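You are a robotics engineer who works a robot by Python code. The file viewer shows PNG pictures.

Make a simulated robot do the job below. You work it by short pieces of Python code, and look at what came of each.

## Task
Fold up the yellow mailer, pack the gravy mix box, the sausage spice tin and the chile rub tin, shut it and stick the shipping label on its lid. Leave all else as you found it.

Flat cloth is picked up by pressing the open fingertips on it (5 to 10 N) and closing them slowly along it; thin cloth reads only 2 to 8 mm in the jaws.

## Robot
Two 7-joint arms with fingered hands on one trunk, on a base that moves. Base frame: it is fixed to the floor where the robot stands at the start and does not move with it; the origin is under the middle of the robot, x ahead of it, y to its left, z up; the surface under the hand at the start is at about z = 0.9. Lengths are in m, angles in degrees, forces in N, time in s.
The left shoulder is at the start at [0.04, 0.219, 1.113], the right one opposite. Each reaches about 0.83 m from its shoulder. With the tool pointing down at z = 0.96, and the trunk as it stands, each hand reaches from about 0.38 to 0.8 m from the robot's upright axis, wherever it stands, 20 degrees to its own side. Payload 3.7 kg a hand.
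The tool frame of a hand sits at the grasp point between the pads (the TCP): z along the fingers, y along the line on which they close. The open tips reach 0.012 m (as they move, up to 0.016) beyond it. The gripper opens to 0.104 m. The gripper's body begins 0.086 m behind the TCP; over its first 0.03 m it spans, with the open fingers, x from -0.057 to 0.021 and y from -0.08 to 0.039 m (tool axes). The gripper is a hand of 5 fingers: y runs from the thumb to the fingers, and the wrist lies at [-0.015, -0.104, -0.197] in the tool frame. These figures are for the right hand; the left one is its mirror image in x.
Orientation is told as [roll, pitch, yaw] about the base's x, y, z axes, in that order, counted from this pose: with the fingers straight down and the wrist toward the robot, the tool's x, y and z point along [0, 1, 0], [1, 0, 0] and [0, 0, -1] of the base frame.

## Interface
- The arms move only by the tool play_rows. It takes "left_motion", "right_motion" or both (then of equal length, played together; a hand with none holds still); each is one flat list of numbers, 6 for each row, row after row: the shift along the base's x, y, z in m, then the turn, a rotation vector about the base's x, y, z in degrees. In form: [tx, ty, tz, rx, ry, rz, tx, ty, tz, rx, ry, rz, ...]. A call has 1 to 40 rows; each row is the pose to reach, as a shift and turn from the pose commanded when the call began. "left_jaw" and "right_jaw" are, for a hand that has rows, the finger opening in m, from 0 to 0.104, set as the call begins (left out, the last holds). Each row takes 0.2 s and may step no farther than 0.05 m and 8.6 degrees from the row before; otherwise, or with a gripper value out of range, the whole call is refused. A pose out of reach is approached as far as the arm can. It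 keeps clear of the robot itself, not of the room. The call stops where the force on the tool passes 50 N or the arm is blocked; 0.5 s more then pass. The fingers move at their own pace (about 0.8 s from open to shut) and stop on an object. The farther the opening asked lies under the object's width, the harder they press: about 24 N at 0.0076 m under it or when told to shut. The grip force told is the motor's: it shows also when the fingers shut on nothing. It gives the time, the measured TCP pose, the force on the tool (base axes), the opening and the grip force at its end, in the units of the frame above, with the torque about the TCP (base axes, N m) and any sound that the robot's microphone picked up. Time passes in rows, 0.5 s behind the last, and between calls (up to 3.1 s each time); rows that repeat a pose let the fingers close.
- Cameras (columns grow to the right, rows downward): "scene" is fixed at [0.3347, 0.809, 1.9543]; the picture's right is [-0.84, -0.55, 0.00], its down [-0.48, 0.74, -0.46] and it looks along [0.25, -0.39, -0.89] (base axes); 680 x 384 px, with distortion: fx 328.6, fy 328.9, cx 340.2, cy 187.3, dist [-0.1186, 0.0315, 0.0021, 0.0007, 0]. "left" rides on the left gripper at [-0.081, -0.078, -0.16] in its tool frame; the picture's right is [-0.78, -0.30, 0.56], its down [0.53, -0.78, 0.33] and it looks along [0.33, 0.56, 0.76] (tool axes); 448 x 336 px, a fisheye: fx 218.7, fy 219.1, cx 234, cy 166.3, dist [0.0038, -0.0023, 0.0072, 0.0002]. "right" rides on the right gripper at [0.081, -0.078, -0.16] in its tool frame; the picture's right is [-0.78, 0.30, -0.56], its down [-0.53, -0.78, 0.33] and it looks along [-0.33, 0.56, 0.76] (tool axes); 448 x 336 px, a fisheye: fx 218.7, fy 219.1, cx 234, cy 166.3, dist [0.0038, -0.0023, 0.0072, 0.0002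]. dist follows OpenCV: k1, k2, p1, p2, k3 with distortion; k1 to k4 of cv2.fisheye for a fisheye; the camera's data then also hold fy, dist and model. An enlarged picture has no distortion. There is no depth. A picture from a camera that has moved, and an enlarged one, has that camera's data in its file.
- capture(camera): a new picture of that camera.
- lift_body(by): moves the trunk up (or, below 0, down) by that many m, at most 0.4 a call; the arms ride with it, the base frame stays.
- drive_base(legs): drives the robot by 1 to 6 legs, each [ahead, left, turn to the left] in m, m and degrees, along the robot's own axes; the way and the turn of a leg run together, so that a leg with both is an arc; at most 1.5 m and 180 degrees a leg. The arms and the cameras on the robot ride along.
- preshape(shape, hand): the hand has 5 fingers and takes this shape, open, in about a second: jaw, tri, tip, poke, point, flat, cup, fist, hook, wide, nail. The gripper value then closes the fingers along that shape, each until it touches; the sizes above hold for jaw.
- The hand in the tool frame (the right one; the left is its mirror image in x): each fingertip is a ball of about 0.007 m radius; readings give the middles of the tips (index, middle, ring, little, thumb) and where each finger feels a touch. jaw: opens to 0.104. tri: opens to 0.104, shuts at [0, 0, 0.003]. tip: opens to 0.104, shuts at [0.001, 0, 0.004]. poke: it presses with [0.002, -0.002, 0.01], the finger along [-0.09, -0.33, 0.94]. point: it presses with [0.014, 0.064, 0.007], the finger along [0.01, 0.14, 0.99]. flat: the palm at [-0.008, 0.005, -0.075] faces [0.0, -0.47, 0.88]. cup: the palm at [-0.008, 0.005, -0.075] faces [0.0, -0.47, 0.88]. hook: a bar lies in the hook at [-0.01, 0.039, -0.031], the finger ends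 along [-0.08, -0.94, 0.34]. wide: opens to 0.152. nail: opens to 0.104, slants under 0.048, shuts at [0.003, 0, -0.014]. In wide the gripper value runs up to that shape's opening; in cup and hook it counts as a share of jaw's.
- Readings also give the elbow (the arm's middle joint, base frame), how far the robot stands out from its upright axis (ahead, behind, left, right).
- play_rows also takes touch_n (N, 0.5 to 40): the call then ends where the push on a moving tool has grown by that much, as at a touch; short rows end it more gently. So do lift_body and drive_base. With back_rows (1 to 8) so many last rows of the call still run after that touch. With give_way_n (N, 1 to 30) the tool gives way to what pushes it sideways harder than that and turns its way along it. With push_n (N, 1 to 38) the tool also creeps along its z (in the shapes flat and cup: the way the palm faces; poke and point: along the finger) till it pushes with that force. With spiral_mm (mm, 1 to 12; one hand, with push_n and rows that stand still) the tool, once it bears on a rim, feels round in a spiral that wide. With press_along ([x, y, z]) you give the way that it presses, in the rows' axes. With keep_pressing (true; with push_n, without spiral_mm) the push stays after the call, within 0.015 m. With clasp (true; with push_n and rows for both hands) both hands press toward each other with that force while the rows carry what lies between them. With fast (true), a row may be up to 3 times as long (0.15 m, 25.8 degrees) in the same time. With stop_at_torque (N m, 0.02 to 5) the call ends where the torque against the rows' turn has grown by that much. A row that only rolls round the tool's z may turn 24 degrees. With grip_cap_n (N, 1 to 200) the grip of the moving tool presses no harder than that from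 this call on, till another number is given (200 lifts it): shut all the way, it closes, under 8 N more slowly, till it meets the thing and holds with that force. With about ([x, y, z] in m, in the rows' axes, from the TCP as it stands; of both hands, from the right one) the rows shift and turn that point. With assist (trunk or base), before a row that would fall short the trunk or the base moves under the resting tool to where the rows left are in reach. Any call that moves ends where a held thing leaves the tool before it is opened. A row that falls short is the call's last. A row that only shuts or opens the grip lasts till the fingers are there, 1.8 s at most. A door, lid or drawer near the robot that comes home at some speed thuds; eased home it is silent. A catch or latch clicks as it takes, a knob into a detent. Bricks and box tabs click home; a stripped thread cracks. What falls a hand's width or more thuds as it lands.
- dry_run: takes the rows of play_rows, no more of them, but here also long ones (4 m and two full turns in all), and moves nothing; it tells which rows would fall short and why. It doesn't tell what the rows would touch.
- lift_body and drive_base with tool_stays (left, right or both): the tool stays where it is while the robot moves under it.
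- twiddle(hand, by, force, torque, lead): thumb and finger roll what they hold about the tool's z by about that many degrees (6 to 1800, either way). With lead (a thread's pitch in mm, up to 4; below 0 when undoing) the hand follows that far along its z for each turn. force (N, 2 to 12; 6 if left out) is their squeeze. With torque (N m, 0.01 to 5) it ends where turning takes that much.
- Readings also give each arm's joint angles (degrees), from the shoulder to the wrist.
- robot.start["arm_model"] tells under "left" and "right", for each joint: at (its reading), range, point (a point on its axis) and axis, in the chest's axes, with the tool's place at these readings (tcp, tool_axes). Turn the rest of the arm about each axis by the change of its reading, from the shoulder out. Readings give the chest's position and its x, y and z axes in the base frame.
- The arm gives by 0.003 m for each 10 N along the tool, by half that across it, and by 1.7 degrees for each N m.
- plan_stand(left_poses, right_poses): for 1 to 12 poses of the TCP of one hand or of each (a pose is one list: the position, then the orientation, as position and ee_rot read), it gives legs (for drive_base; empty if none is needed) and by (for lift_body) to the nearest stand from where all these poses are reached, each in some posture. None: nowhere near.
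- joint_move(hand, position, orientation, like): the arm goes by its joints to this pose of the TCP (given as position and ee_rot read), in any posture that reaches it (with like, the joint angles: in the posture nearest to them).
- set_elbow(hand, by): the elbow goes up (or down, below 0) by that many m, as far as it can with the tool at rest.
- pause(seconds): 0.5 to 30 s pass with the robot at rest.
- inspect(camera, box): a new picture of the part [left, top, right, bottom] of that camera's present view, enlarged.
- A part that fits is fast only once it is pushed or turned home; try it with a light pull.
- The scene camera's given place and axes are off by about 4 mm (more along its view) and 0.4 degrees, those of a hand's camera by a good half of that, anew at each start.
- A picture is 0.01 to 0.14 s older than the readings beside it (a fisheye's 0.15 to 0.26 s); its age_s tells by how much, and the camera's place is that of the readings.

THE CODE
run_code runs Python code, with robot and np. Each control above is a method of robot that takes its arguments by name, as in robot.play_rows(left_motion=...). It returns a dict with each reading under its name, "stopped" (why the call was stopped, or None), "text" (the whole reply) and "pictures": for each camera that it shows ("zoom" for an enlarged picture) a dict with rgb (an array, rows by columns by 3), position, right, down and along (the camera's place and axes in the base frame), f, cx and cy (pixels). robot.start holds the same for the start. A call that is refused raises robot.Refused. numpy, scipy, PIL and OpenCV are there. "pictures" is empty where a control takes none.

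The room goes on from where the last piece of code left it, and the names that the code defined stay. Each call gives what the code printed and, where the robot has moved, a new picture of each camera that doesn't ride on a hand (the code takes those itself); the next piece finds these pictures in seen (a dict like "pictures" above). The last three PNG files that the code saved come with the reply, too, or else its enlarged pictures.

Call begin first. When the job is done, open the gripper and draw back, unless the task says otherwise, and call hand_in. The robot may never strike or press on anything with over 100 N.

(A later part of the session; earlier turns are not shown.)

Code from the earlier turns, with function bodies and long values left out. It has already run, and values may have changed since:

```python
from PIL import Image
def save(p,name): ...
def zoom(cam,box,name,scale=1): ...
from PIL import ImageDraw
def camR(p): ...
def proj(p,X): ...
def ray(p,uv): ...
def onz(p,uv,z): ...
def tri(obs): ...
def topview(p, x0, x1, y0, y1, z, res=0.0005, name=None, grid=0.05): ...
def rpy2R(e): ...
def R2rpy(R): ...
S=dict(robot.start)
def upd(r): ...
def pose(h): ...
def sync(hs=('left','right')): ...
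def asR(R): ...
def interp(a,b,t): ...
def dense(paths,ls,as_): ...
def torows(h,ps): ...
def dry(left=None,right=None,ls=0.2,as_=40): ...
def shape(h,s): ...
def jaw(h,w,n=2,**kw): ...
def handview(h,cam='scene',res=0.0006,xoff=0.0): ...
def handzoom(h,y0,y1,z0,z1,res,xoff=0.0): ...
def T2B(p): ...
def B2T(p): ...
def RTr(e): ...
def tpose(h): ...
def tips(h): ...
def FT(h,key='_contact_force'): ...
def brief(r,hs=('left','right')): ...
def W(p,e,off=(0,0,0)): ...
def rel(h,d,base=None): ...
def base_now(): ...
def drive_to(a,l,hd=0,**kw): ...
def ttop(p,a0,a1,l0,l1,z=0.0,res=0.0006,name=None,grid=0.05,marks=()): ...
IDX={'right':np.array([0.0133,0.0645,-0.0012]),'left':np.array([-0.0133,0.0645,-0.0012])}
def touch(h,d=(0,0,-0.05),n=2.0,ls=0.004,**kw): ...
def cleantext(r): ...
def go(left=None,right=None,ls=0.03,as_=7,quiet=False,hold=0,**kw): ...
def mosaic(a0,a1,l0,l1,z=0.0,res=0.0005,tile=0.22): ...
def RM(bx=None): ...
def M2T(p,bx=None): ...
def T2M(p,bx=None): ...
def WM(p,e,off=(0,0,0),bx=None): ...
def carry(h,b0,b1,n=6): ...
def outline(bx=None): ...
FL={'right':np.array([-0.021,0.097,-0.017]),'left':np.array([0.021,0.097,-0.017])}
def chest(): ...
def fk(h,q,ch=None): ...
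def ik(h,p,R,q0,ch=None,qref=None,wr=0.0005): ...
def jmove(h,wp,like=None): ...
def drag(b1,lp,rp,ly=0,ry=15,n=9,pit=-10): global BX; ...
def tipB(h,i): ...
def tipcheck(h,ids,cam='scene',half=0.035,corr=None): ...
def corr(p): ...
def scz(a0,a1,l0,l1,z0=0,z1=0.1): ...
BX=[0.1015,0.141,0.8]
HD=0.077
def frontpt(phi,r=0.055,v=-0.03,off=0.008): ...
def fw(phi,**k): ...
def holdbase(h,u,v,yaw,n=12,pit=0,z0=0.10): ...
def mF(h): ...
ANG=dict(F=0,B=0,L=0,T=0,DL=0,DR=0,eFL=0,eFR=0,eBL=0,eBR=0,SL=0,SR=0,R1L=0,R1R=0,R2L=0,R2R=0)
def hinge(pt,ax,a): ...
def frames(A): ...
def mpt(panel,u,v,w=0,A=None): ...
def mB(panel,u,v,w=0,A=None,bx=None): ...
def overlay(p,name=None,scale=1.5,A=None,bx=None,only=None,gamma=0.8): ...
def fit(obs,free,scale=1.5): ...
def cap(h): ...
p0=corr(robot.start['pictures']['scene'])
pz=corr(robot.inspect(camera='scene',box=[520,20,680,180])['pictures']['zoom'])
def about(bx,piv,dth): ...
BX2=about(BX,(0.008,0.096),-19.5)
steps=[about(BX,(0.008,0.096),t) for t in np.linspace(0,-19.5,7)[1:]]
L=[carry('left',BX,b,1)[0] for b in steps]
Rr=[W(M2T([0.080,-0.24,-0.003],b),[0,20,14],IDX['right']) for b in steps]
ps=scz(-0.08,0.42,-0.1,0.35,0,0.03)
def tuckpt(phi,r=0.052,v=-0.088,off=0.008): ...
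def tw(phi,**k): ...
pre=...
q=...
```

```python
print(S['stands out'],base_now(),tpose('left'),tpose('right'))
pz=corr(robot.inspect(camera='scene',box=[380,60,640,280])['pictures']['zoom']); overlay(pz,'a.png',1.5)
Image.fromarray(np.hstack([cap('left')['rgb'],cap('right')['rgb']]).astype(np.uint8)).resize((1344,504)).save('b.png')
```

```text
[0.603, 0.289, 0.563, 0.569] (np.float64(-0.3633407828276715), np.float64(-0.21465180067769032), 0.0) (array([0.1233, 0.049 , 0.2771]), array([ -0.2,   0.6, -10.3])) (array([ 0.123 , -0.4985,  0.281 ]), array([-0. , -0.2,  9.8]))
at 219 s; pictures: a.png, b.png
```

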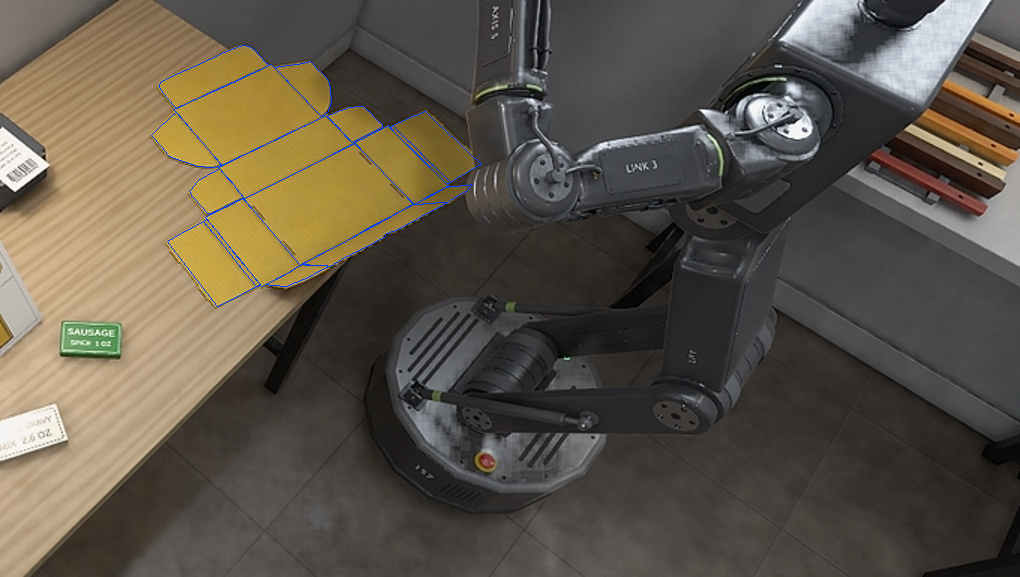

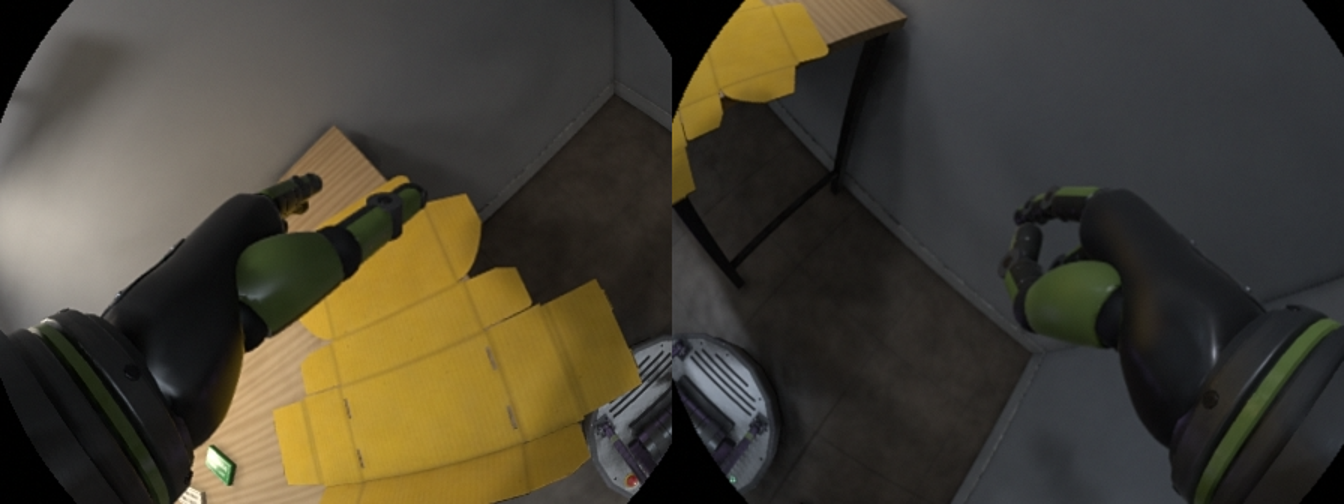

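```python
go(left=[W([0.05,0.0,0.3],[0,0,-10])],right=[W([0.05,-0.42,0.3],[0,0,10])],quiet=True)
drive_to(-0.37,-0.28,0)
drive_to(-0.30,-0.36,25)
drive_to(-0.10,-0.46,50)
print(tpose('left'),tpose('right'))
dry(left=[WM([0.255,-0.04,0.15],[0,-5,25],FL['left']),WM([0.255,-0.04,0.01],[0,-5,25],FL['left'])])
dry(right=pre+[tw(p) for p in range(0,101,20)])
q=S['right_joint angles']
for wp in pre+[tw(50),tw(100)]:
    q,e1,e2=ik('right',*wp,q); print(q,e1,e2,B2T(fk('right',q)[2][[3,5]]).round(2).tolist())
```

```text
base [-0.365 -0.22   0.2  ] stopped in leg 1: the robot was blocked (the scanner: something stands in the base's way); the commanded pose is now the measured one
base [-0.365 -0.22   0.2  ] stopped in leg 1: the robot was blocked (the scanner: something stands in the base's way); the commanded pose is now the measured one
base [-0.365 -0.22   0.2  ] stopped in leg 1: the robot was blocked (the scanner: something stands in the base's way); the commanded pose is now the measured one
(array([ 0.049 , -0.0079,  0.3002]), array([  0.4,   0.1, -10.2])) (array([ 0.0505, -0.4264,  0.2998]), array([-0. , -0.2,  9.8]))
every row is in reach
left fingertips at the last pose, as now bent (base frame): [[0.646, -0.275, 0.917], [0.657, -0.253, 0.913], [0.649, -0.23, 0.916], [0.627, -0.208, 0.927], [0.605, -0.304, 0.935]]
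right hand would fall short: row 4, 5, 6, 7, 8, 9, 10, 11 (row 4: the arm is stretched; short by 0.143 m and 26.0 degrees; no clear posture reaches the last pose from here; it does with the base 0.2 m ahead and 0.0 to the left and the trunk moved by -0.15; with assist the robot looks for a place from which the rows are in reach)
right fingertips at the last pose, as now bent (base frame): [[0.67, -0.307, 0.951], [0.668, -0.4, 0.942], [0.68, -0.41, 0.943], [0.691, -0.417, 0.947], [0.654, -0.346, 0.947]]
[  80.5   12.1 -118.4   43.4   42.5   27.8   54.9] 0.0 0.0 [[-0.02, -0.49, 0.27], [0.22, -0.38, 0.14]]
[  59.2   -8.  -113.3    7.5   52.1   45.2   39.6] 0.1025 23.0 [[-0.06, -0.38, 0.17], [0.18, -0.32, 0.01]]
[  59.2  -12.5 -100.8    7.5   41.6   38.4   37.4] 0.1254 24.7 [[-0.06, -0.35, 0.17], [0.18, -0.27, 0.03]]
[  65.9  -11.9 -108.     7.5   31.5   39.3   53.2] 0.0928 19.8 [[-0.05, -0.36, 0.2], [0.21, -0.28, 0.08]]
[  69.8  -12.1 -113.5    7.5   21.3   45.5   64.4] 0.0756 18.5 [[-0.04, -0.36, 0.22], [0.22, -0.28, 0.11]]
at 226 s; pictures: scene
```

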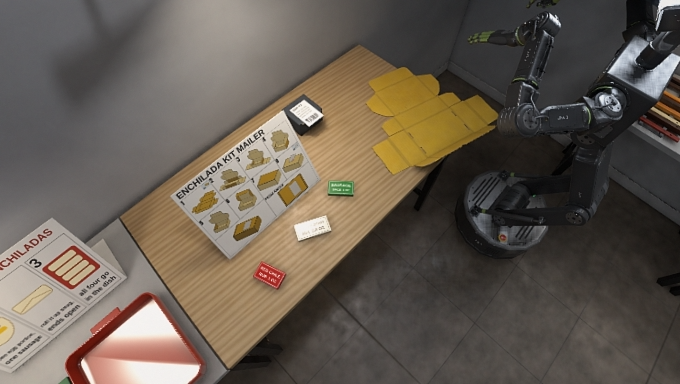

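```python
go(right=[W([-0.02,-0.55,0.3],[0,35,-30])])
q=cap('right'); 
im=ttop(q,-1.0,0.7,-1.3,0.3,-0.899,0.002,'a.png',grid=0.1)
Image.fromarray(np.clip(255*(np.array(im)/255.)**0.6,0,255).astype(np.uint8)).save('a.png')
Image.fromarray(np.clip(255*(q['rgb']/255.)**0.6,0,255).astype(np.uint8)).resize((896,672)).save('b.png')
```

```text
stops so far: 4
right p [-0.0195, -0.5512, 0.2999] r [0.2, 35.3, -29.7] F [-1.3, 0.0, 0.3] idx [0.0318, -0.5652, 0.2637] w 0.0004 g 0.0
at 228 s; pictures: scene, a.png, b.png
```

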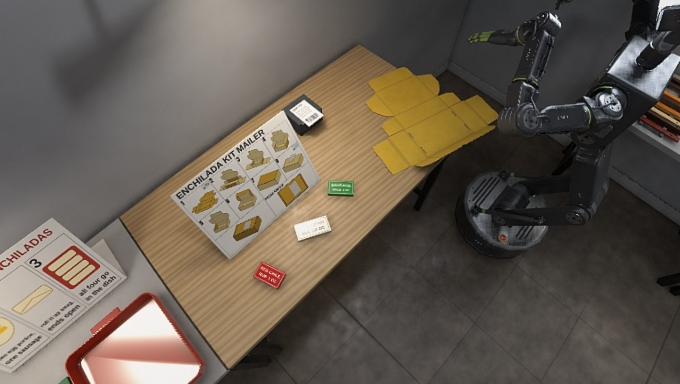

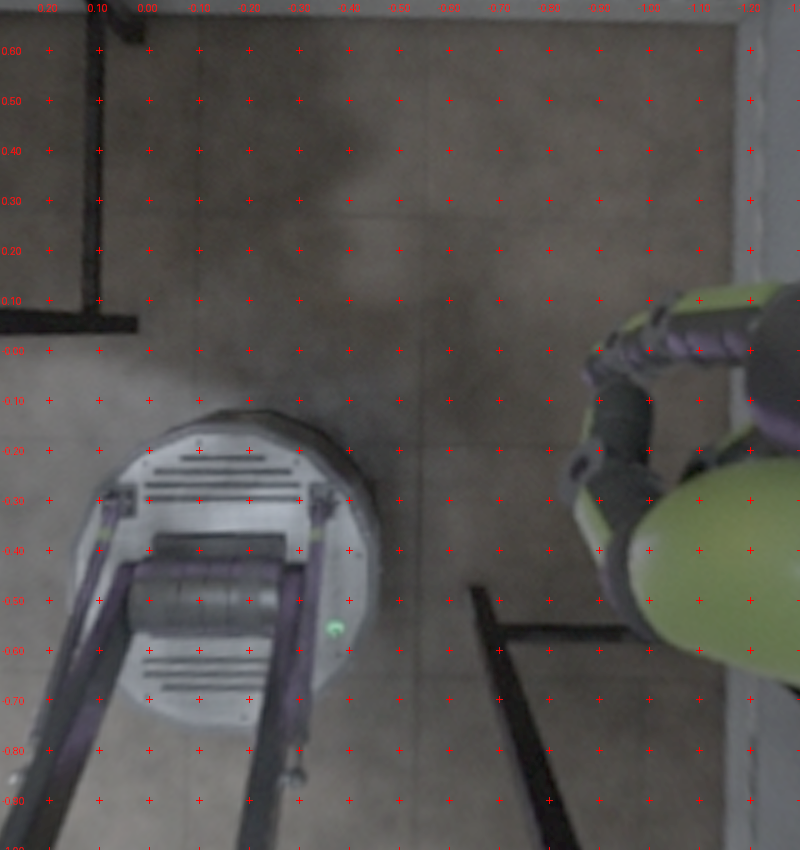

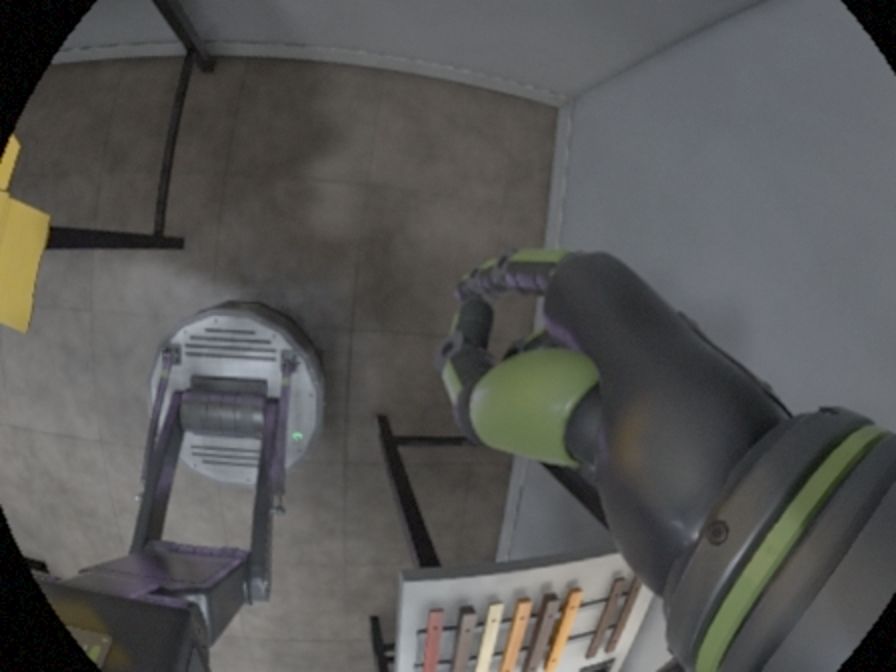

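```python
go(right=[W([0.0,-0.40,0.3],[0,0,10])],left=[W([0.0,0.0,0.3],[0,0,-10])],quiet=True)
r=drive_to(-0.24,-0.21,0)
if not r['stopped']: r=drive_to(-0.205,-0.245,30)
print(tpose('left'),tpose('right'),S['stands out'])
dry(left=[WM([0.255,-0.04,0.15],[0,-5,20],FL['left']),WM([0.255,-0.04,0.01],[0,-5,20],FL['left'])])
dry(right=pre+[tw(p) for p in range(0,101,20)])
q=S['right_joint angles']
for wp in pre+[tw(50),tw(100)]:
    q,e1,e2=ik('right',*wp,q); print(q,e1,e2,B2T(fk('right',q)[2][[3,5]]).round(2).tolist())
```

```text
base [-0.365 -0.22   0.2  ] stopped in leg 1: the robot was blocked (the scanner: something stands in the base's way); the commanded pose is now the measured one
(array([0.0008, 0.0017, 0.2998]), array([  0. ,  -0.3, -10.1])) (array([ 1.000e-04, -3.994e-01,  3.028e-01]), array([-0.1,  0. ,  9.9])) [0.482, 0.288, 0.574, 0.551]
every row is in reach
left fingertips at the last pose, as now bent (base frame): [[0.642, -0.276, 0.917], [0.655, -0.255, 0.913], [0.649, -0.232, 0.916], [0.629, -0.208, 0.927], [0.599, -0.301, 0.936]]
right hand would fall short: row 4, 5, 6, 7, 8, 9, 10, 11 (row 4: the arm is stretched; short by 0.143 m and 26.0 degrees; no clear posture reaches the last pose from here; it does with the base 0.2 m ahead and 0.0 to the left and the trunk moved by -0.15; with assist the robot looks for a place from which the rows are in reach)
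right fingertips at the last pose, as now bent (base frame): [[0.67, -0.308, 0.95], [0.668, -0.401, 0.941], [0.68, -0.411, 0.942], [0.691, -0.418, 0.946], [0.654, -0.347, 0.947]]
[  80.1   12.1 -117.8   43.2   41.7   27.7   55.1] 0.0 0.0 [[-0.02, -0.49, 0.27], [0.22, -0.38, 0.14]]
[  59.    -8.1 -113.     7.5   51.9   45.2   39.5] 0.1029 23.1 [[-0.06, -0.38, 0.17], [0.18, -0.32, 0.01]]
[  59.2  -12.6 -102.4    7.5   43.3   38.5   37.1] 0.1259 24.8 [[-0.06, -0.35, 0.17], [0.18, -0.27, 0.03]]
[  65.8  -11.9 -107.6    7.5   31.2   39.2   53.1] 0.0931 19.8 [[-0.05, -0.36, 0.2], [0.21, -0.28, 0.08]]
[  69.7  -12.1 -113.3    7.5   21.1   45.4   64.3] 0.0759 18.5 [[-0.04, -0.36, 0.22], [0.22, -0.28, 0.12]]
at 233 s; pictures: scene
```

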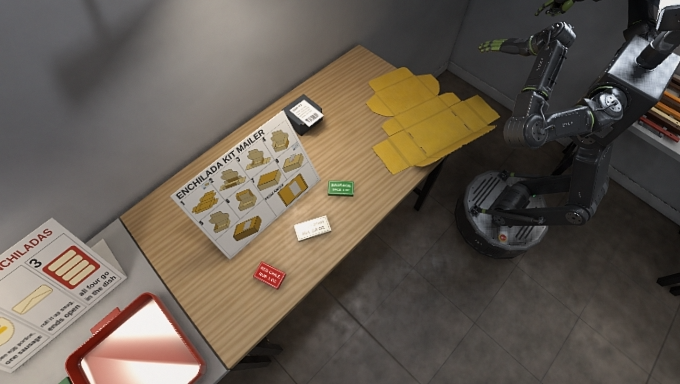

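```python
r=drive_to(-0.26,-0.165,0)
if not r['stopped']: r=drive_to(-0.26,-0.165,25)
print(tpose('left'),tpose('right'),S['stands out'])
```

```text
base [-0.361 -0.217  0.   ] stopped in leg 1: the robot was blocked (the scanner: something stands in the base's way); the commanded pose is now the measured one
(array([0.0026, 0.0029, 0.3001]), array([  0. ,  -0.3, -10.1])) (array([ 0.0016, -0.3982,  0.3019]), array([-0.1,  0. ,  9.9])) [0.482, 0.288, 0.574, 0.551]
at 236 s; pictures: scene
```

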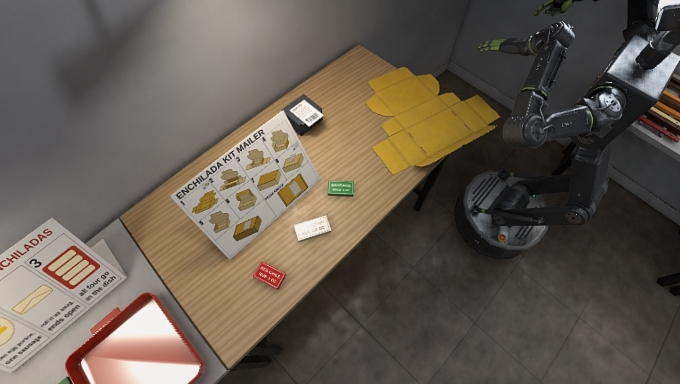

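```python
r=upd(robot.drive_base(legs=[[0,0,25]])); sync(); print(base_now(),r['stopped'])
if not r['stopped']:
    r=upd(robot.lift_body(by=-0.10)); sync()
print(tpose('left'),tpose('right'),S['stands out'],S['chest position'])
def tw(phi,**k): return WM(tuckpt(phi,**k),[0,np.interp(phi,[0,30,90],[-66,-56,-40]),np.interp(phi,[0,40,90],[70,74,85])],IDX['right'])
pre=[WM([0.31,-0.24,0.10],[0,-40,60],IDX['right']),WM([0.34,-0.16,0.03],[0,-66,70],IDX['right']),WM([0.345,-0.15,-0.02],[0,-66,70],IDX['right']),WM([0.357,-0.088,-0.02],[0,-66,70],IDX['right'])]
dry(left=[WM([0.255,-0.04,0.15],[0,-5,20],FL['left']),WM([0.255,-0.04,0.01],[0,-5,20],FL['left'])])
dry(right=pre+[tw(p) for p in range(0,101,20)])
q=S['right_joint angles']
for wp in pre+[tw(50),tw(100)]:
    q,e1,e2=ik('right',*wp,q); print(q,e1,e2,B2T(fk('right',q)[2][[3,5]]).round(2).tolist())
```

```text
(np.float64(-0.36319761337304174), np.float64(-0.2183973984280182), 25.1) None
(array([-0.1242,  0.1359,  0.2024]), array([-0.1, -0.3, 15. ])) (array([ 0.0453, -0.2277,  0.2026]), array([ 0. , -0.1, 34.9])) [0.483, 0.363, 0.573, 0.551] [-0.0712, -0.3632, 1.1329]
every row is in reach
left fingertips at the last pose, as now bent (base frame): [[0.642, -0.276, 0.915], [0.655, -0.254, 0.911], [0.649, -0.231, 0.914], [0.629, -0.207, 0.925], [0.599, -0.3, 0.933]]
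right hand would fall short: row 5, 6 (row 5: the arm is stretched; short by 0.037 m and 0.0 degrees; another posture of the arm reaches the last pose; with assist the robot looks for a place from which the rows are in reach)
right fingertips at the last pose, as now bent (base frame): [[0.669, -0.307, 0.951], [0.642, -0.397, 0.949], [0.652, -0.409, 0.951], [0.661, -0.418, 0.955], [0.644, -0.341, 0.951]]
[ 57.1  67.1 -66.2 104.3  20.3 -17.4  58.2] 0.0 0.0 [[-0.0, -0.61, 0.16], [0.16, -0.37, 0.14]]
[ 44.6  33.6 -52.8  51.8  21.6  34.9  33.8] 0.0 0.0 [[0.02, -0.46, 0.05], [0.25, -0.31, -0.04]]
[ 47.8  23.7 -55.6  29.8  19.2  47.7  35.4] 0.0 0.0 [[0.02, -0.41, 0.04], [0.26, -0.31, -0.09]]
[ 57.   10.  -58.9   7.5  18.8  50.3  36.9] 0.0129 3.1 [[0.03, -0.32, 0.07], [0.27, -0.25, -0.08]]
[ 64.7  30.5 -77.9  43.5  14.3  27.1  57.4] 0.0 0.0 [[0.06, -0.42, 0.12], [0.29, -0.27, 0.03]]
[ 79.5  35.9 -99.1  54.    7.7  26.   77.1] 0.0 0.0 [[0.08, -0.44, 0.18], [0.29, -0.27, 0.1]]
at 239 s; pictures: scene
```

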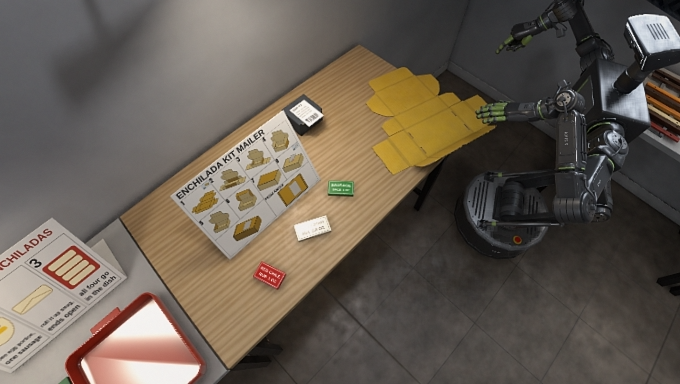

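```python
r=upd(robot.lift_body(by=-0.05)); sync()
def tw(phi,**k): return WM(tuckpt(phi,**k),[0,np.interp(phi,[0,30,90],[-61,-55,-40]),np.interp(phi,[0,40,90],[68,74,85])],IDX['right'])
pre=[WM([0.31,-0.24,0.10],[0,-40,60],IDX['right']),WM([0.345,-0.16,0.03],[0,-61,68],IDX['right']),WM([0.345,-0.15,-0.022],[0,-61,68],IDX['right']),WM([0.355,-0.088,-0.022],[0,-61,68],IDX['right'])]
dry(right=pre+[tw(p) for p in range(0,101,20)])
def holdflat(h,u,v,yaw,n=10,pit=-5,z0=0.12):
    go(**{h:[WM([u,v,z0],[0,pit,yaw],FL[h]),WM([u,v,0.022],[0,pit,yaw],FL[h])]},quiet=True)
    r=robot.play_rows(**{h+'_motion':torows(h,dense({h:[rel(h,(0,0,-0.025))]},0.002,7)[h])},touch_n=2.5); upd(r); sync([h])
    go(**{h:[(None,None)]*8},push_n=n,press_along=[0,0,-1],keep_pressing=True)
go(left=[WM([0.255,-0.04,0.14],[0,-5,10],FL['left'])])
print(B2T(S['left_elbow']).round(3),S['left_joint angles'])
```

```text
every row is in reach
right fingertips at the last pose, as now bent (base frame): [[0.669, -0.308, 0.95], [0.643, -0.397, 0.949], [0.653, -0.41, 0.951], [0.661, -0.419, 0.954], [0.644, -0.341, 0.95]]
    stops so far: 6
left p [0.2228, 0.0303, 0.1127] r [0.0, -4.9, -5.1] F [-0.3, 0.1, 0.5] idx [0.3153, 0.0102, 0.1455] w 0.0 g 0.1
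[-0.154  0.173  0.213] [93.6, 11.6, -72.6, 65.0, 69.1, -69.0, 23.6]
at 244 s; pictures: scene
```

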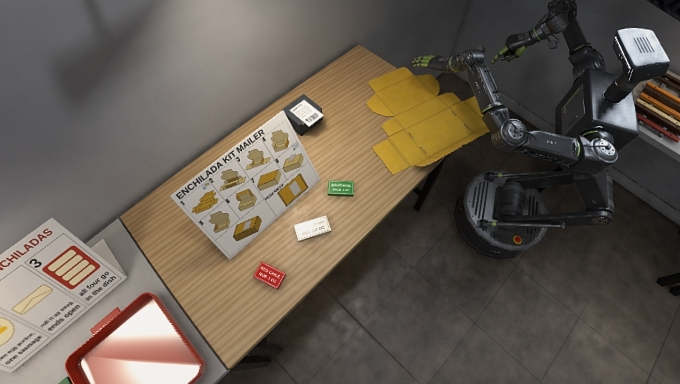

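```python
holdflat('left',0.262,-0.05,8,n=13)
print(T2M(tips('left')).round(3))
go(right=pre)
for seg in ([0,10,20],[32,45],[60,75]):
    go(right=[tw(p) for p in seg],ls=0.006,as_=4,hold=4,quiet=True)
    print(seg[-1],mF('right'),mF('left'),S.get('right_touch'),T2M(tips('right')[0]).round(4))
ANG['T']=70
ps=scz(0.2,0.45,-0.1,0.2,0,0.08); overlay(ps,'a.png',1.5)
pl=cap('left'); overlay(pl,'b.png',2)
```

```text
left_mean force: [-1.3, 0.82, 8.0] | left_still pressing with: 13 | left_touch: [[-0.0117, 0.0965, -0.0192], [0.0114, 0.1078, -0.0171], [0.0327, 0.0968, -0.0189], -, -] | right_mean force: [-0.09, -0.17, 0.05] | stops so far: 6
left p [0.2294, 0.0227, -0.0274] r [0.2, -7.7, -6.9] F [-2.4, 2.9, 13.2] idx [0.3196, -0.0002, 0.01] w 0.0 g 0.1
[[ 0.267 -0.081  0.01 ]
 [ 0.276 -0.056  0.009]
 [ 0.263 -0.037  0.01 ]
 [ 0.236 -0.018  0.02 ]
 [ 0.229 -0.116  0.027]]
    left_still pressing with: 13 | left_touch: [-, [0.0106, 0.1056, -0.0155], -, -, -] | stops so far: 6
right p [0.3957, -0.0634, -0.0798] r [-0.3, -60.9, 53.6] F [-0.4, 0.2, 0.3] idx [0.4032, -0.031, -0.0247] w 0.0004 g 0.1
20 [-1.07, -2.02, -5.57] [0.74, 0.71, 14.04] [[0.0175, 0.0673, -0.0176], None, None, None, None] [ 0.3554 -0.0906  0.0062]
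45 [1.14, -3.62, -4.61] [0.65, 1.24, 13.84] [[0.0195, 0.0648, -0.0128], None, None, None, None] [ 0.3482 -0.0915  0.0279]
75 [2.58, -2.55, -2.72] [0.2, 1.78, 13.8] [[0.0204, 0.0623, -0.0105], None, None, None, None] [ 0.3298 -0.0899  0.0479]
at 262 s; pictures: scene, a.png, b.png
```

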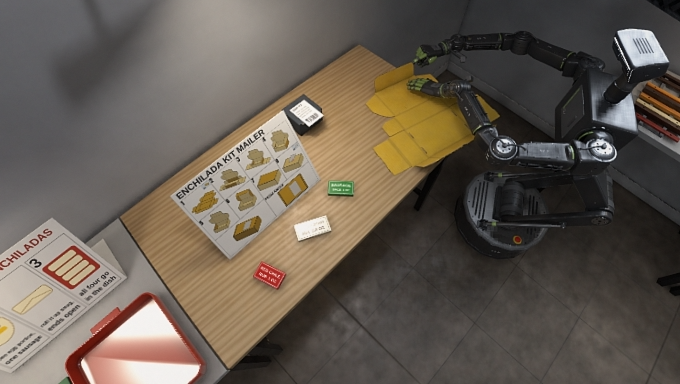

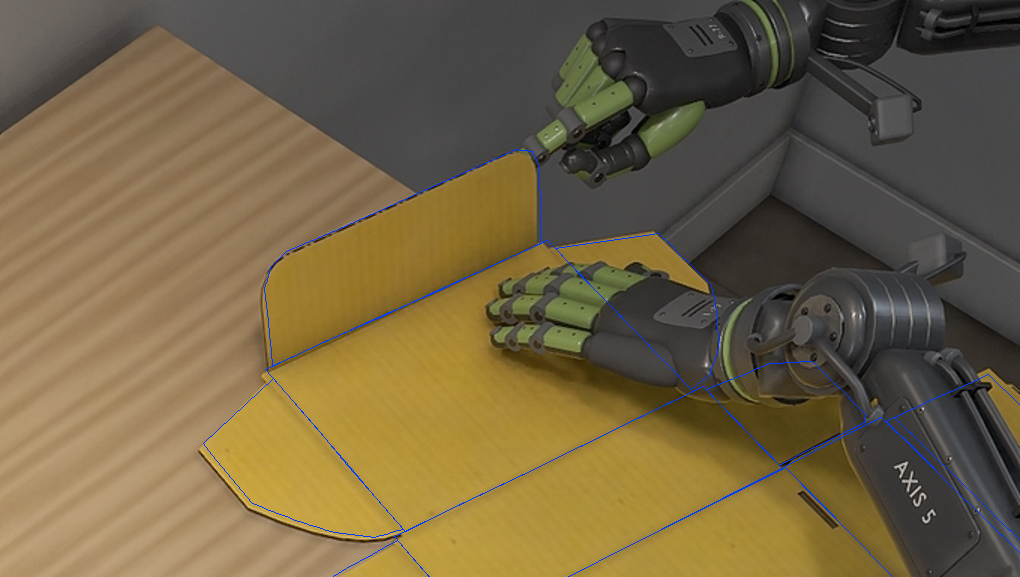

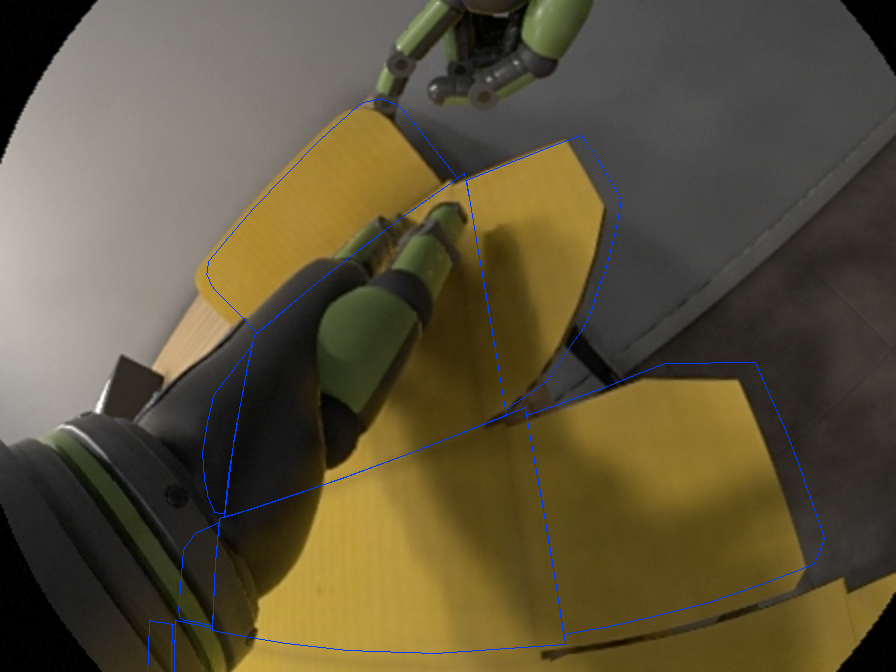

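```python
def cleantext(r):
    keep=[]
    for l in r['text'].split('\n'):
        if any(l.startswith(k) for k in ('time_s','left_pos','left_ee','left_con','left_tor','left_gri','left_finger_f','left_fingertips','left_sha','left_joi','left_elb','right_pos','right_ee','right_con','right_tor','right_gri','right_finger_f','right_fingertips','right_sha','right_joi','right_elb','trunk tr','robot x','stands out','chest ','left joints allow','right joints allow','stopped in row','stops so far','left_mean','right_mean','left_still','right_still')): continue
        keep.append(l)
    return ' | '.join(keep)
go(right=[tw(p,v=-0.082) for p in(85,95,105)],ls=0.006,as_=4,hold=4,quiet=True)
print(mF('right'),T2M(tips('right')[0]).round(4))
p1=scz(0.3,0.45,-0.06,0.18,0,0.08)
for i in range(4):
    upd(robot.pause(seconds=4)); print(mF('right'))
go(right=[rel('right',(0.02,-0.008,0)),rel('right',(0.03,-0.05,0.02))],ls=0.008,hold=3,quiet=True)
p2=scz(0.3,0.45,-0.06,0.18,0,0.08)
a=overlay(p1,None,1.5,A=dict(ANG,T=100),only=['T','L']); b=overlay(p2,None,1.5,A=dict(ANG,T=80),only=['T','L'])
a.save('a.png'); b.save('b.png')
```

```text
[2.78, -2.97, -0.3] [ 0.2997 -0.0842  0.0523]
[2.41, -2.02, 0.47]
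[1.92, -1.35, 1.73]
[1.85, -0.74, 0.98]
[2.26, -0.38, 0.78]
at 283 s; pictures: scene, a.png, b.png
```

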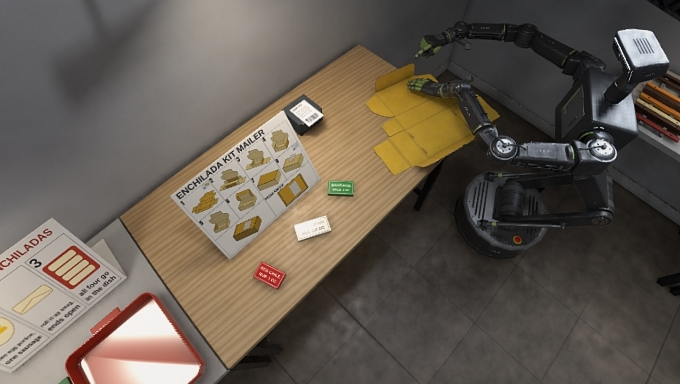

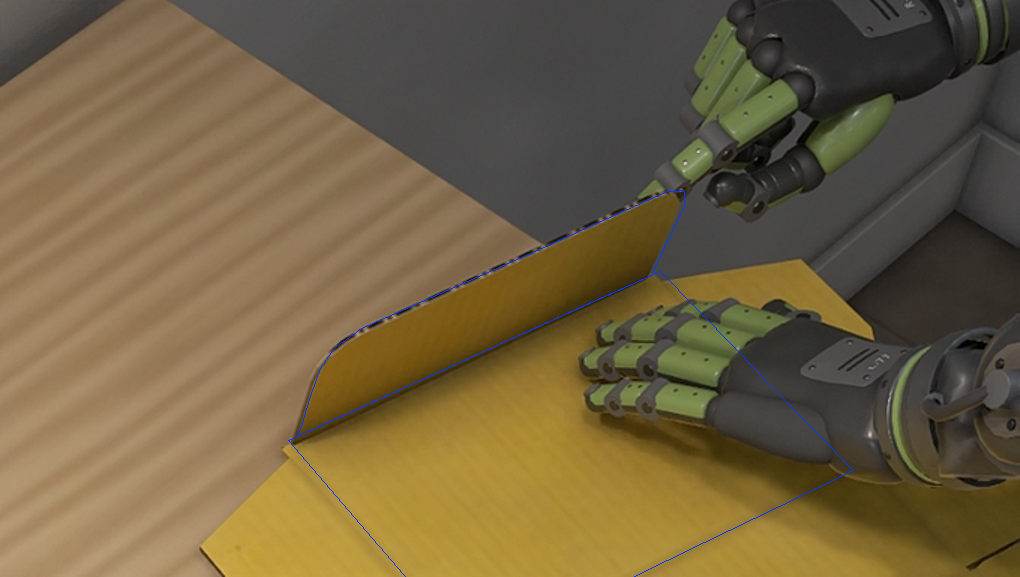

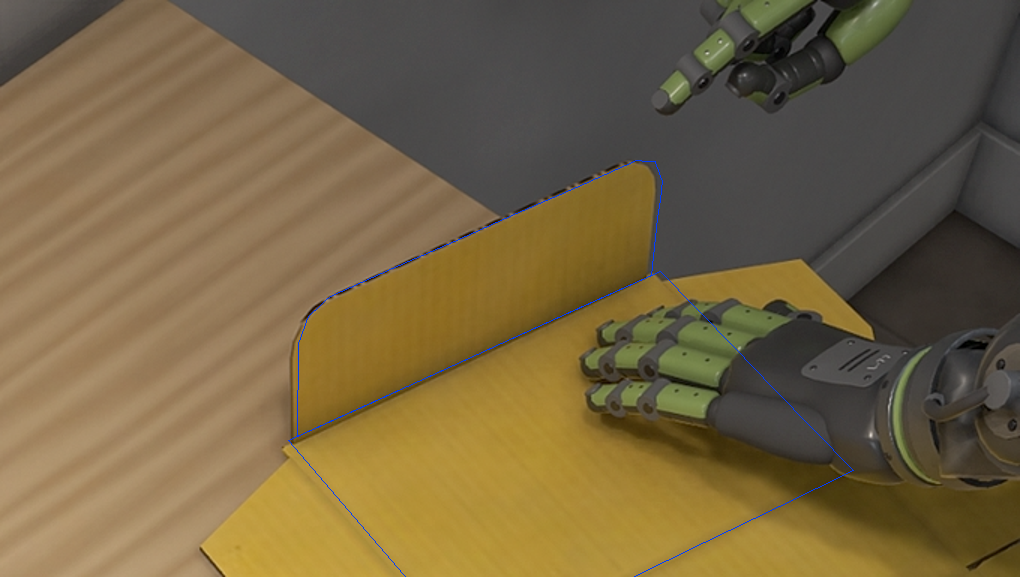

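```python
ANG['T']=79
go(left=[rel('left',(-0.01,0,0.10))],quiet=True)
holdflat('left',0.005,-0.045,0,n=15,pit=2)
print(T2M(tips('left')).round(3),B2T(S['left_elbow']).round(3))
def backpt(phi,r=0.115,v=-0.09,off=0.008):
    c,s=np.cos(np.radians(phi)),np.sin(np.radians(phi))
    return [HD+r*c+off*s,v,0.001+r*s-off*c]
def bw(phi,**k): return WM(backpt(phi,**k),[0,np.interp(phi,[0,30,90,115],[-73,-70,-50,-45]),np.interp(phi,[0,40,90,115],[98,102,110,114])],IDX['right'])
pre=[WM([0.30,-0.25,0.06],[0,-60,85],IDX['right']),WM([0.22,-0.24,0.0],[0,-73,95],IDX['right']),WM([0.22,-0.22,-0.025],[0,-73,95],IDX['right']),WM([0.215,-0.13,-0.025],[0,-73,95],IDX['right'])]
mid=[WM([0.215,-0.13,0.013],[0,-73,95],IDX['right']),bw(13,r=0.125,v=-0.10)]
dry(right=pre+mid+[bw(p) for p in range(25,116,15)])
```

```text
OFF left 0.0106 2.8
    left_touch: [[-0.0124, 0.0964, -0.0193], [0.0111, 0.1082, -0.0184], [0.0333, 0.0985, -0.018], -, -]
left p [-0.025, 0.1065, -0.0168] r [0.3, -1.2, -14.9] F [-3.4, -0.1, 13.2] idx [0.0649, 0.0701, 0.0092] w 0.0 g 0.0
[[ 0.003 -0.079  0.009]
 [ 0.016 -0.056  0.008]
 [ 0.004 -0.034  0.009]
 [-0.018 -0.012  0.022]
 [-0.038 -0.108  0.031]] [-0.37   0.309  0.139]
every row is in reach
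right fingertips at the last pose, as now bent (base frame): [[0.428, -0.192, 1.005], [0.448, -0.283, 0.996], [0.463, -0.289, 0.998], [0.475, -0.293, 1.001], [0.422, -0.234, 1.002]]
at 293 s; pictures: scene
```

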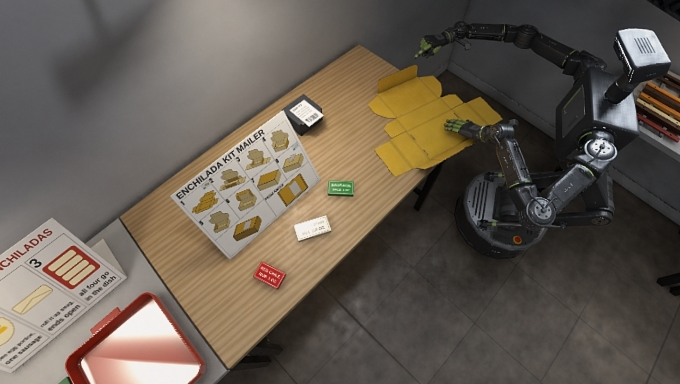

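```python
go(right=pre)
go(right=mid,ls=0.006,hold=3,quiet=True); print(mF('right'),S.get('right_touch'))
go(right=[bw(p) for p in(22,32,45)],ls=0.008,as_=4,hold=3,quiet=True); print(mF('right'),mF('left'),S.get('right_touch'),T2M(tips('right')[0]).round(4))
ANG['B']=42
ps=scz(-0.05,0.35,-0.1,0.3,0,0.18); overlay(ps,'a.png',1.5)
```

```text
left_touch: [-, [0.0106, 0.1064, -0.0155], -, -, -]
right p [0.2681, -0.0546, -0.0875] r [-0.3, -72.8, 80.5] F [1.3, -0.4, -0.3] idx [0.2581, -0.0342, -0.0274] w 0.0 g 0.0
[-0.05, -0.6, -1.64] [[0.0147, 0.0671, -0.0176], None, None, None, None]
[1.24, 0.26, -2.26] [-0.1, 0.12, 16.08] [[0.0184, 0.0662, -0.0181], None, None, None, None] [ 0.1641 -0.0911  0.0736]
at 303 s; pictures: scene, a.png
```

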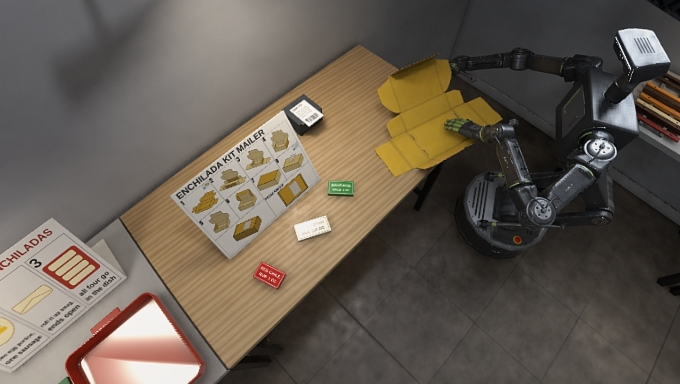

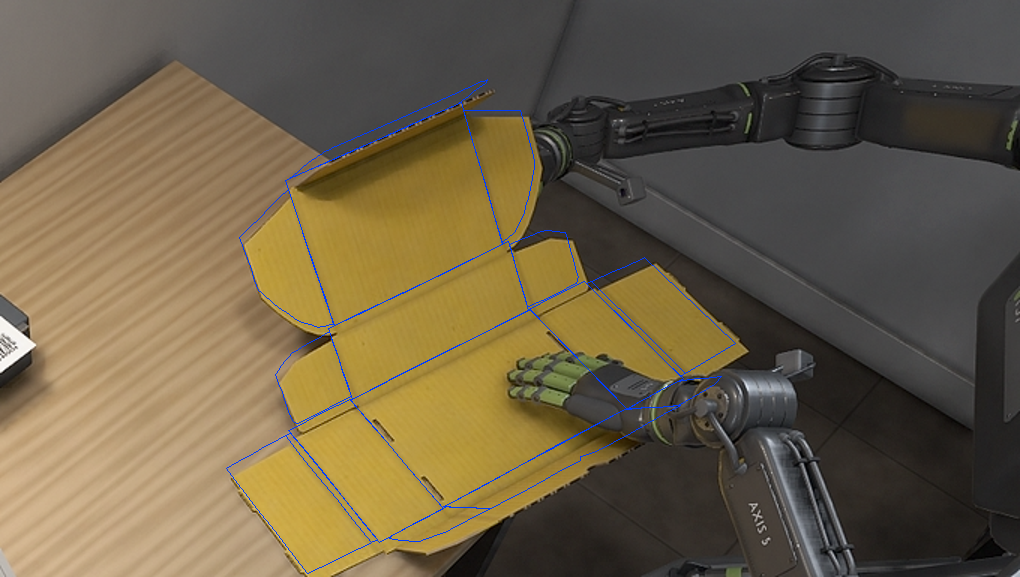

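```python
fit([(ps,'R2L',.071,.2783,(227,473)),(ps,'R2R',.071,-.2783,(657,264)),(ps,'R2R',-.071,-.2783,(747,351)),(ps,'DL',.2735,.1768,(241,245)),(ps,'DR',.2735,-.1768,(529,117)),(ps,'eBR',.136,-.1902,(572,240))],['a','l','t','B','L'])
go(right=[bw(p) for p in(60,75,90)],ls=0.008,as_=4,hold=3,quiet=True); print(mF('right'),mF('left'),S.get('right_touch'),T2M(tips('right')[0]).round(4))
go(right=[bw(p) for p in(98,106)],ls=0.008,as_=4,hold=3,quiet=True); print(mF('right'),mF('left'),S.get('right_touch'),T2M(tips('right')[0]).round(4))
ANG['B']=102; ANG['L']=6
ps=scz(-0.05,0.25,-0.05,0.35,0,0.22); overlay(ps,'a.png',1.5)
pr=cap('right'); overlay(pr,'b.png',2)
```

```text
{'a': 0.072, 'l': 0.1486, 't': -15.7653, 'B': 35.747, 'L': 6.3933} res mm [4.4, -1.2, -2.4, 1.7, -2.3, 2.2, 3.4, -3.1, -2.2, 1.3, -0.1, 0.3]
[2.28, -0.21, -0.28] [0.61, -0.2, 14.83] [[0.0184, 0.0683, 0.0048], None, None, None, None] [ 0.0874 -0.0917  0.1124]
[1.79, -0.05, -0.01] [0.49, -0.1, 15.18] [[0.0188, 0.0692, 0.0048], None, None, None, None] [ 0.0544 -0.091   0.1127]
at 308 s; pictures: scene, a.png, b.png
```

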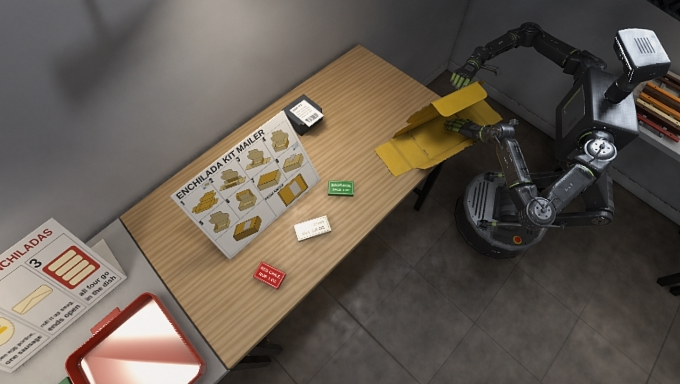

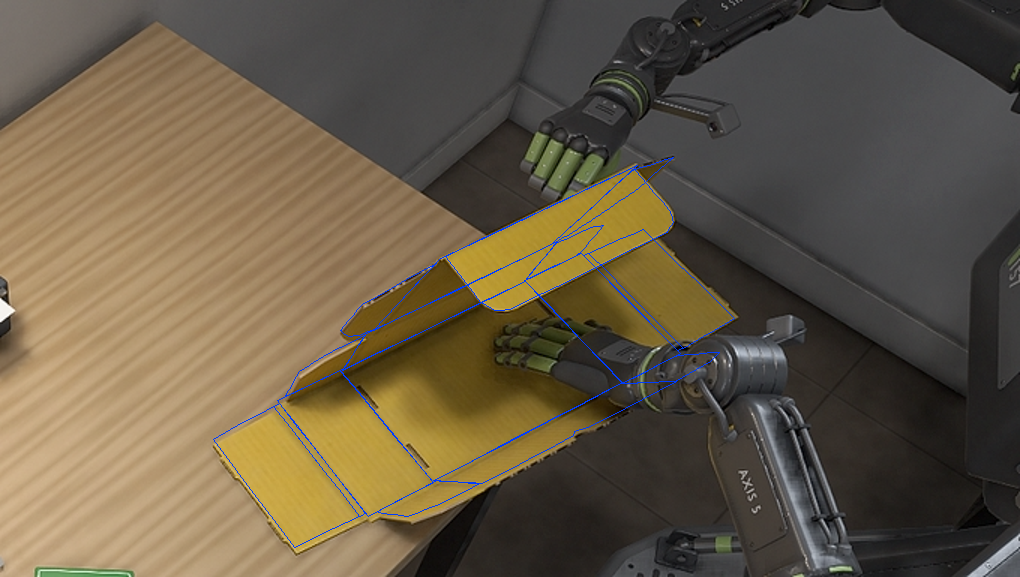

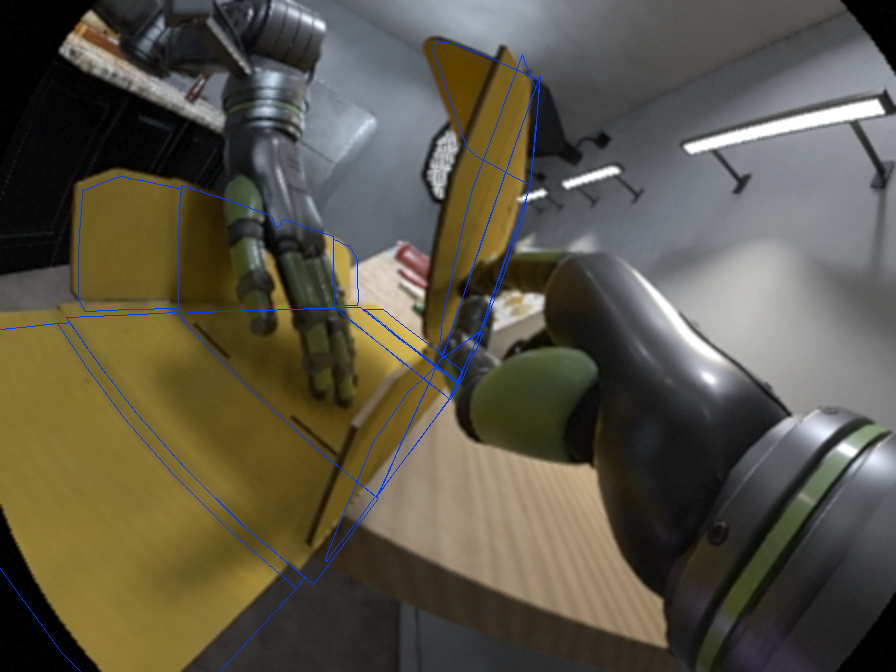

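```python
def drawtips(im,p,scale):
    d=ImageDraw.Draw(im)
    for h in('left','right'):
        for i in range(5):
            X=tipB(h,i)
            if (X-p['position'])@p['along']<0.02: continue
            q=(proj(p,X)[0]+0.5)*scale; r=0.007*p['f']/np.linalg.norm(X-p['position'])*scale
            d.ellipse([q[0]-r,q[1]-r,q[0]+r,q[1]+r],outline=(255,0,0))
    return im
pz=robot.inspect(camera='right',box=[90,100,290,290])['pictures']['zoom']
im=overlay(pz,None,2,gamma=0.6); drawtips(im,pz,2)
d=ImageDraw.Draw(im); E=T2B([[a,-0.011,0] for a in np.linspace(0,0.25,10)]); d.line([tuple(q) for q in (proj(pz,E)+.5)*2],fill=(0,255,0))
im.save('a.png')
pz2=scz(0.0,0.15,0.03,0.15,0,0.05); drawtips(overlay(pz2,None,1.5),pz2,1.5).save('b.png')
```

```text
at 308 s; pictures: a.png, b.png
```

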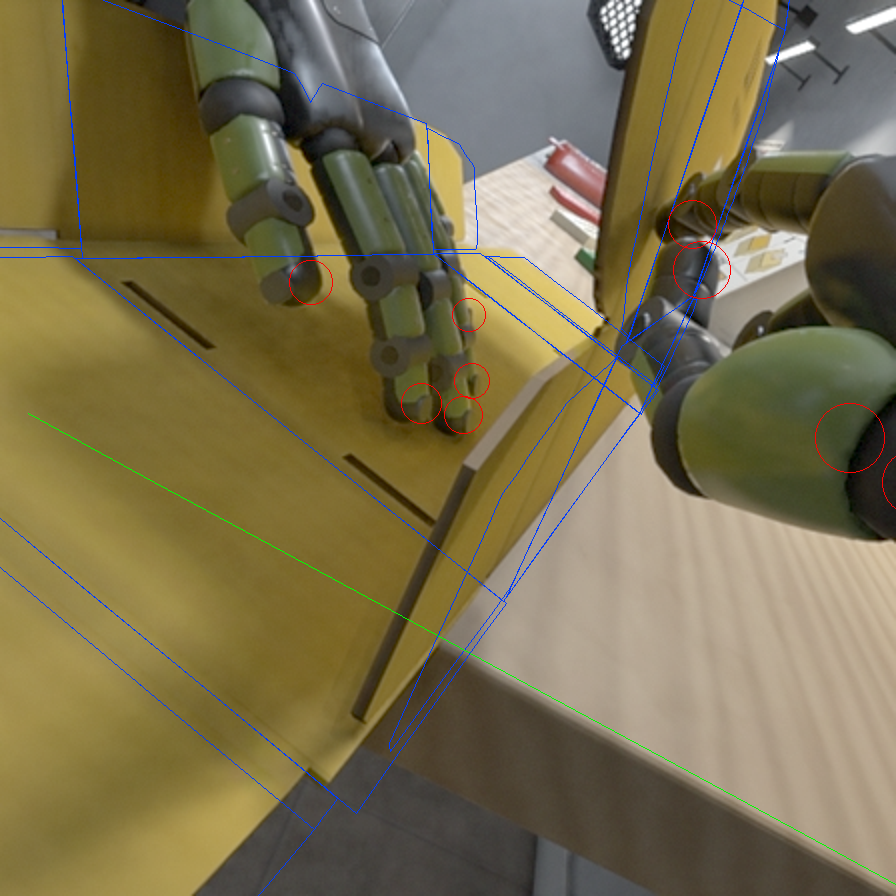

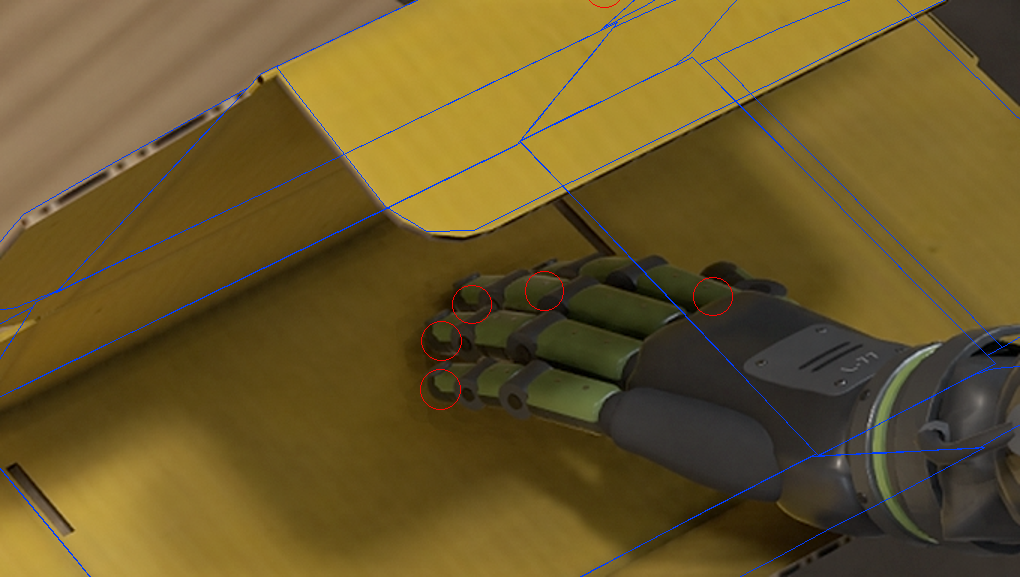

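```python
go(right=[bw(p) for p in(111,)],ls=0.008,as_=4,hold=3,quiet=True); print(mF('right'),T2M(tips('right')[0]).round(4))
go(right=[bw(p) for p in(100,85,70)]+[WM([0.16,-0.16,0.12],[0,-45,105],IDX['right'])],ls=0.01,as_=4,hold=3,quiet=True)
ANG['B']=87; ANG['L']=0
ps=scz(-0.05,0.25,-0.05,0.35,0,0.22); overlay(ps,'a.png',1.5)
pr=cap('right'); overlay(pr,'b.png',2)
```

```text
[1.57, -0.87, 0.82] [ 0.0449 -0.0904  0.1102]
at 314 s; pictures: scene, a.png, b.png
```

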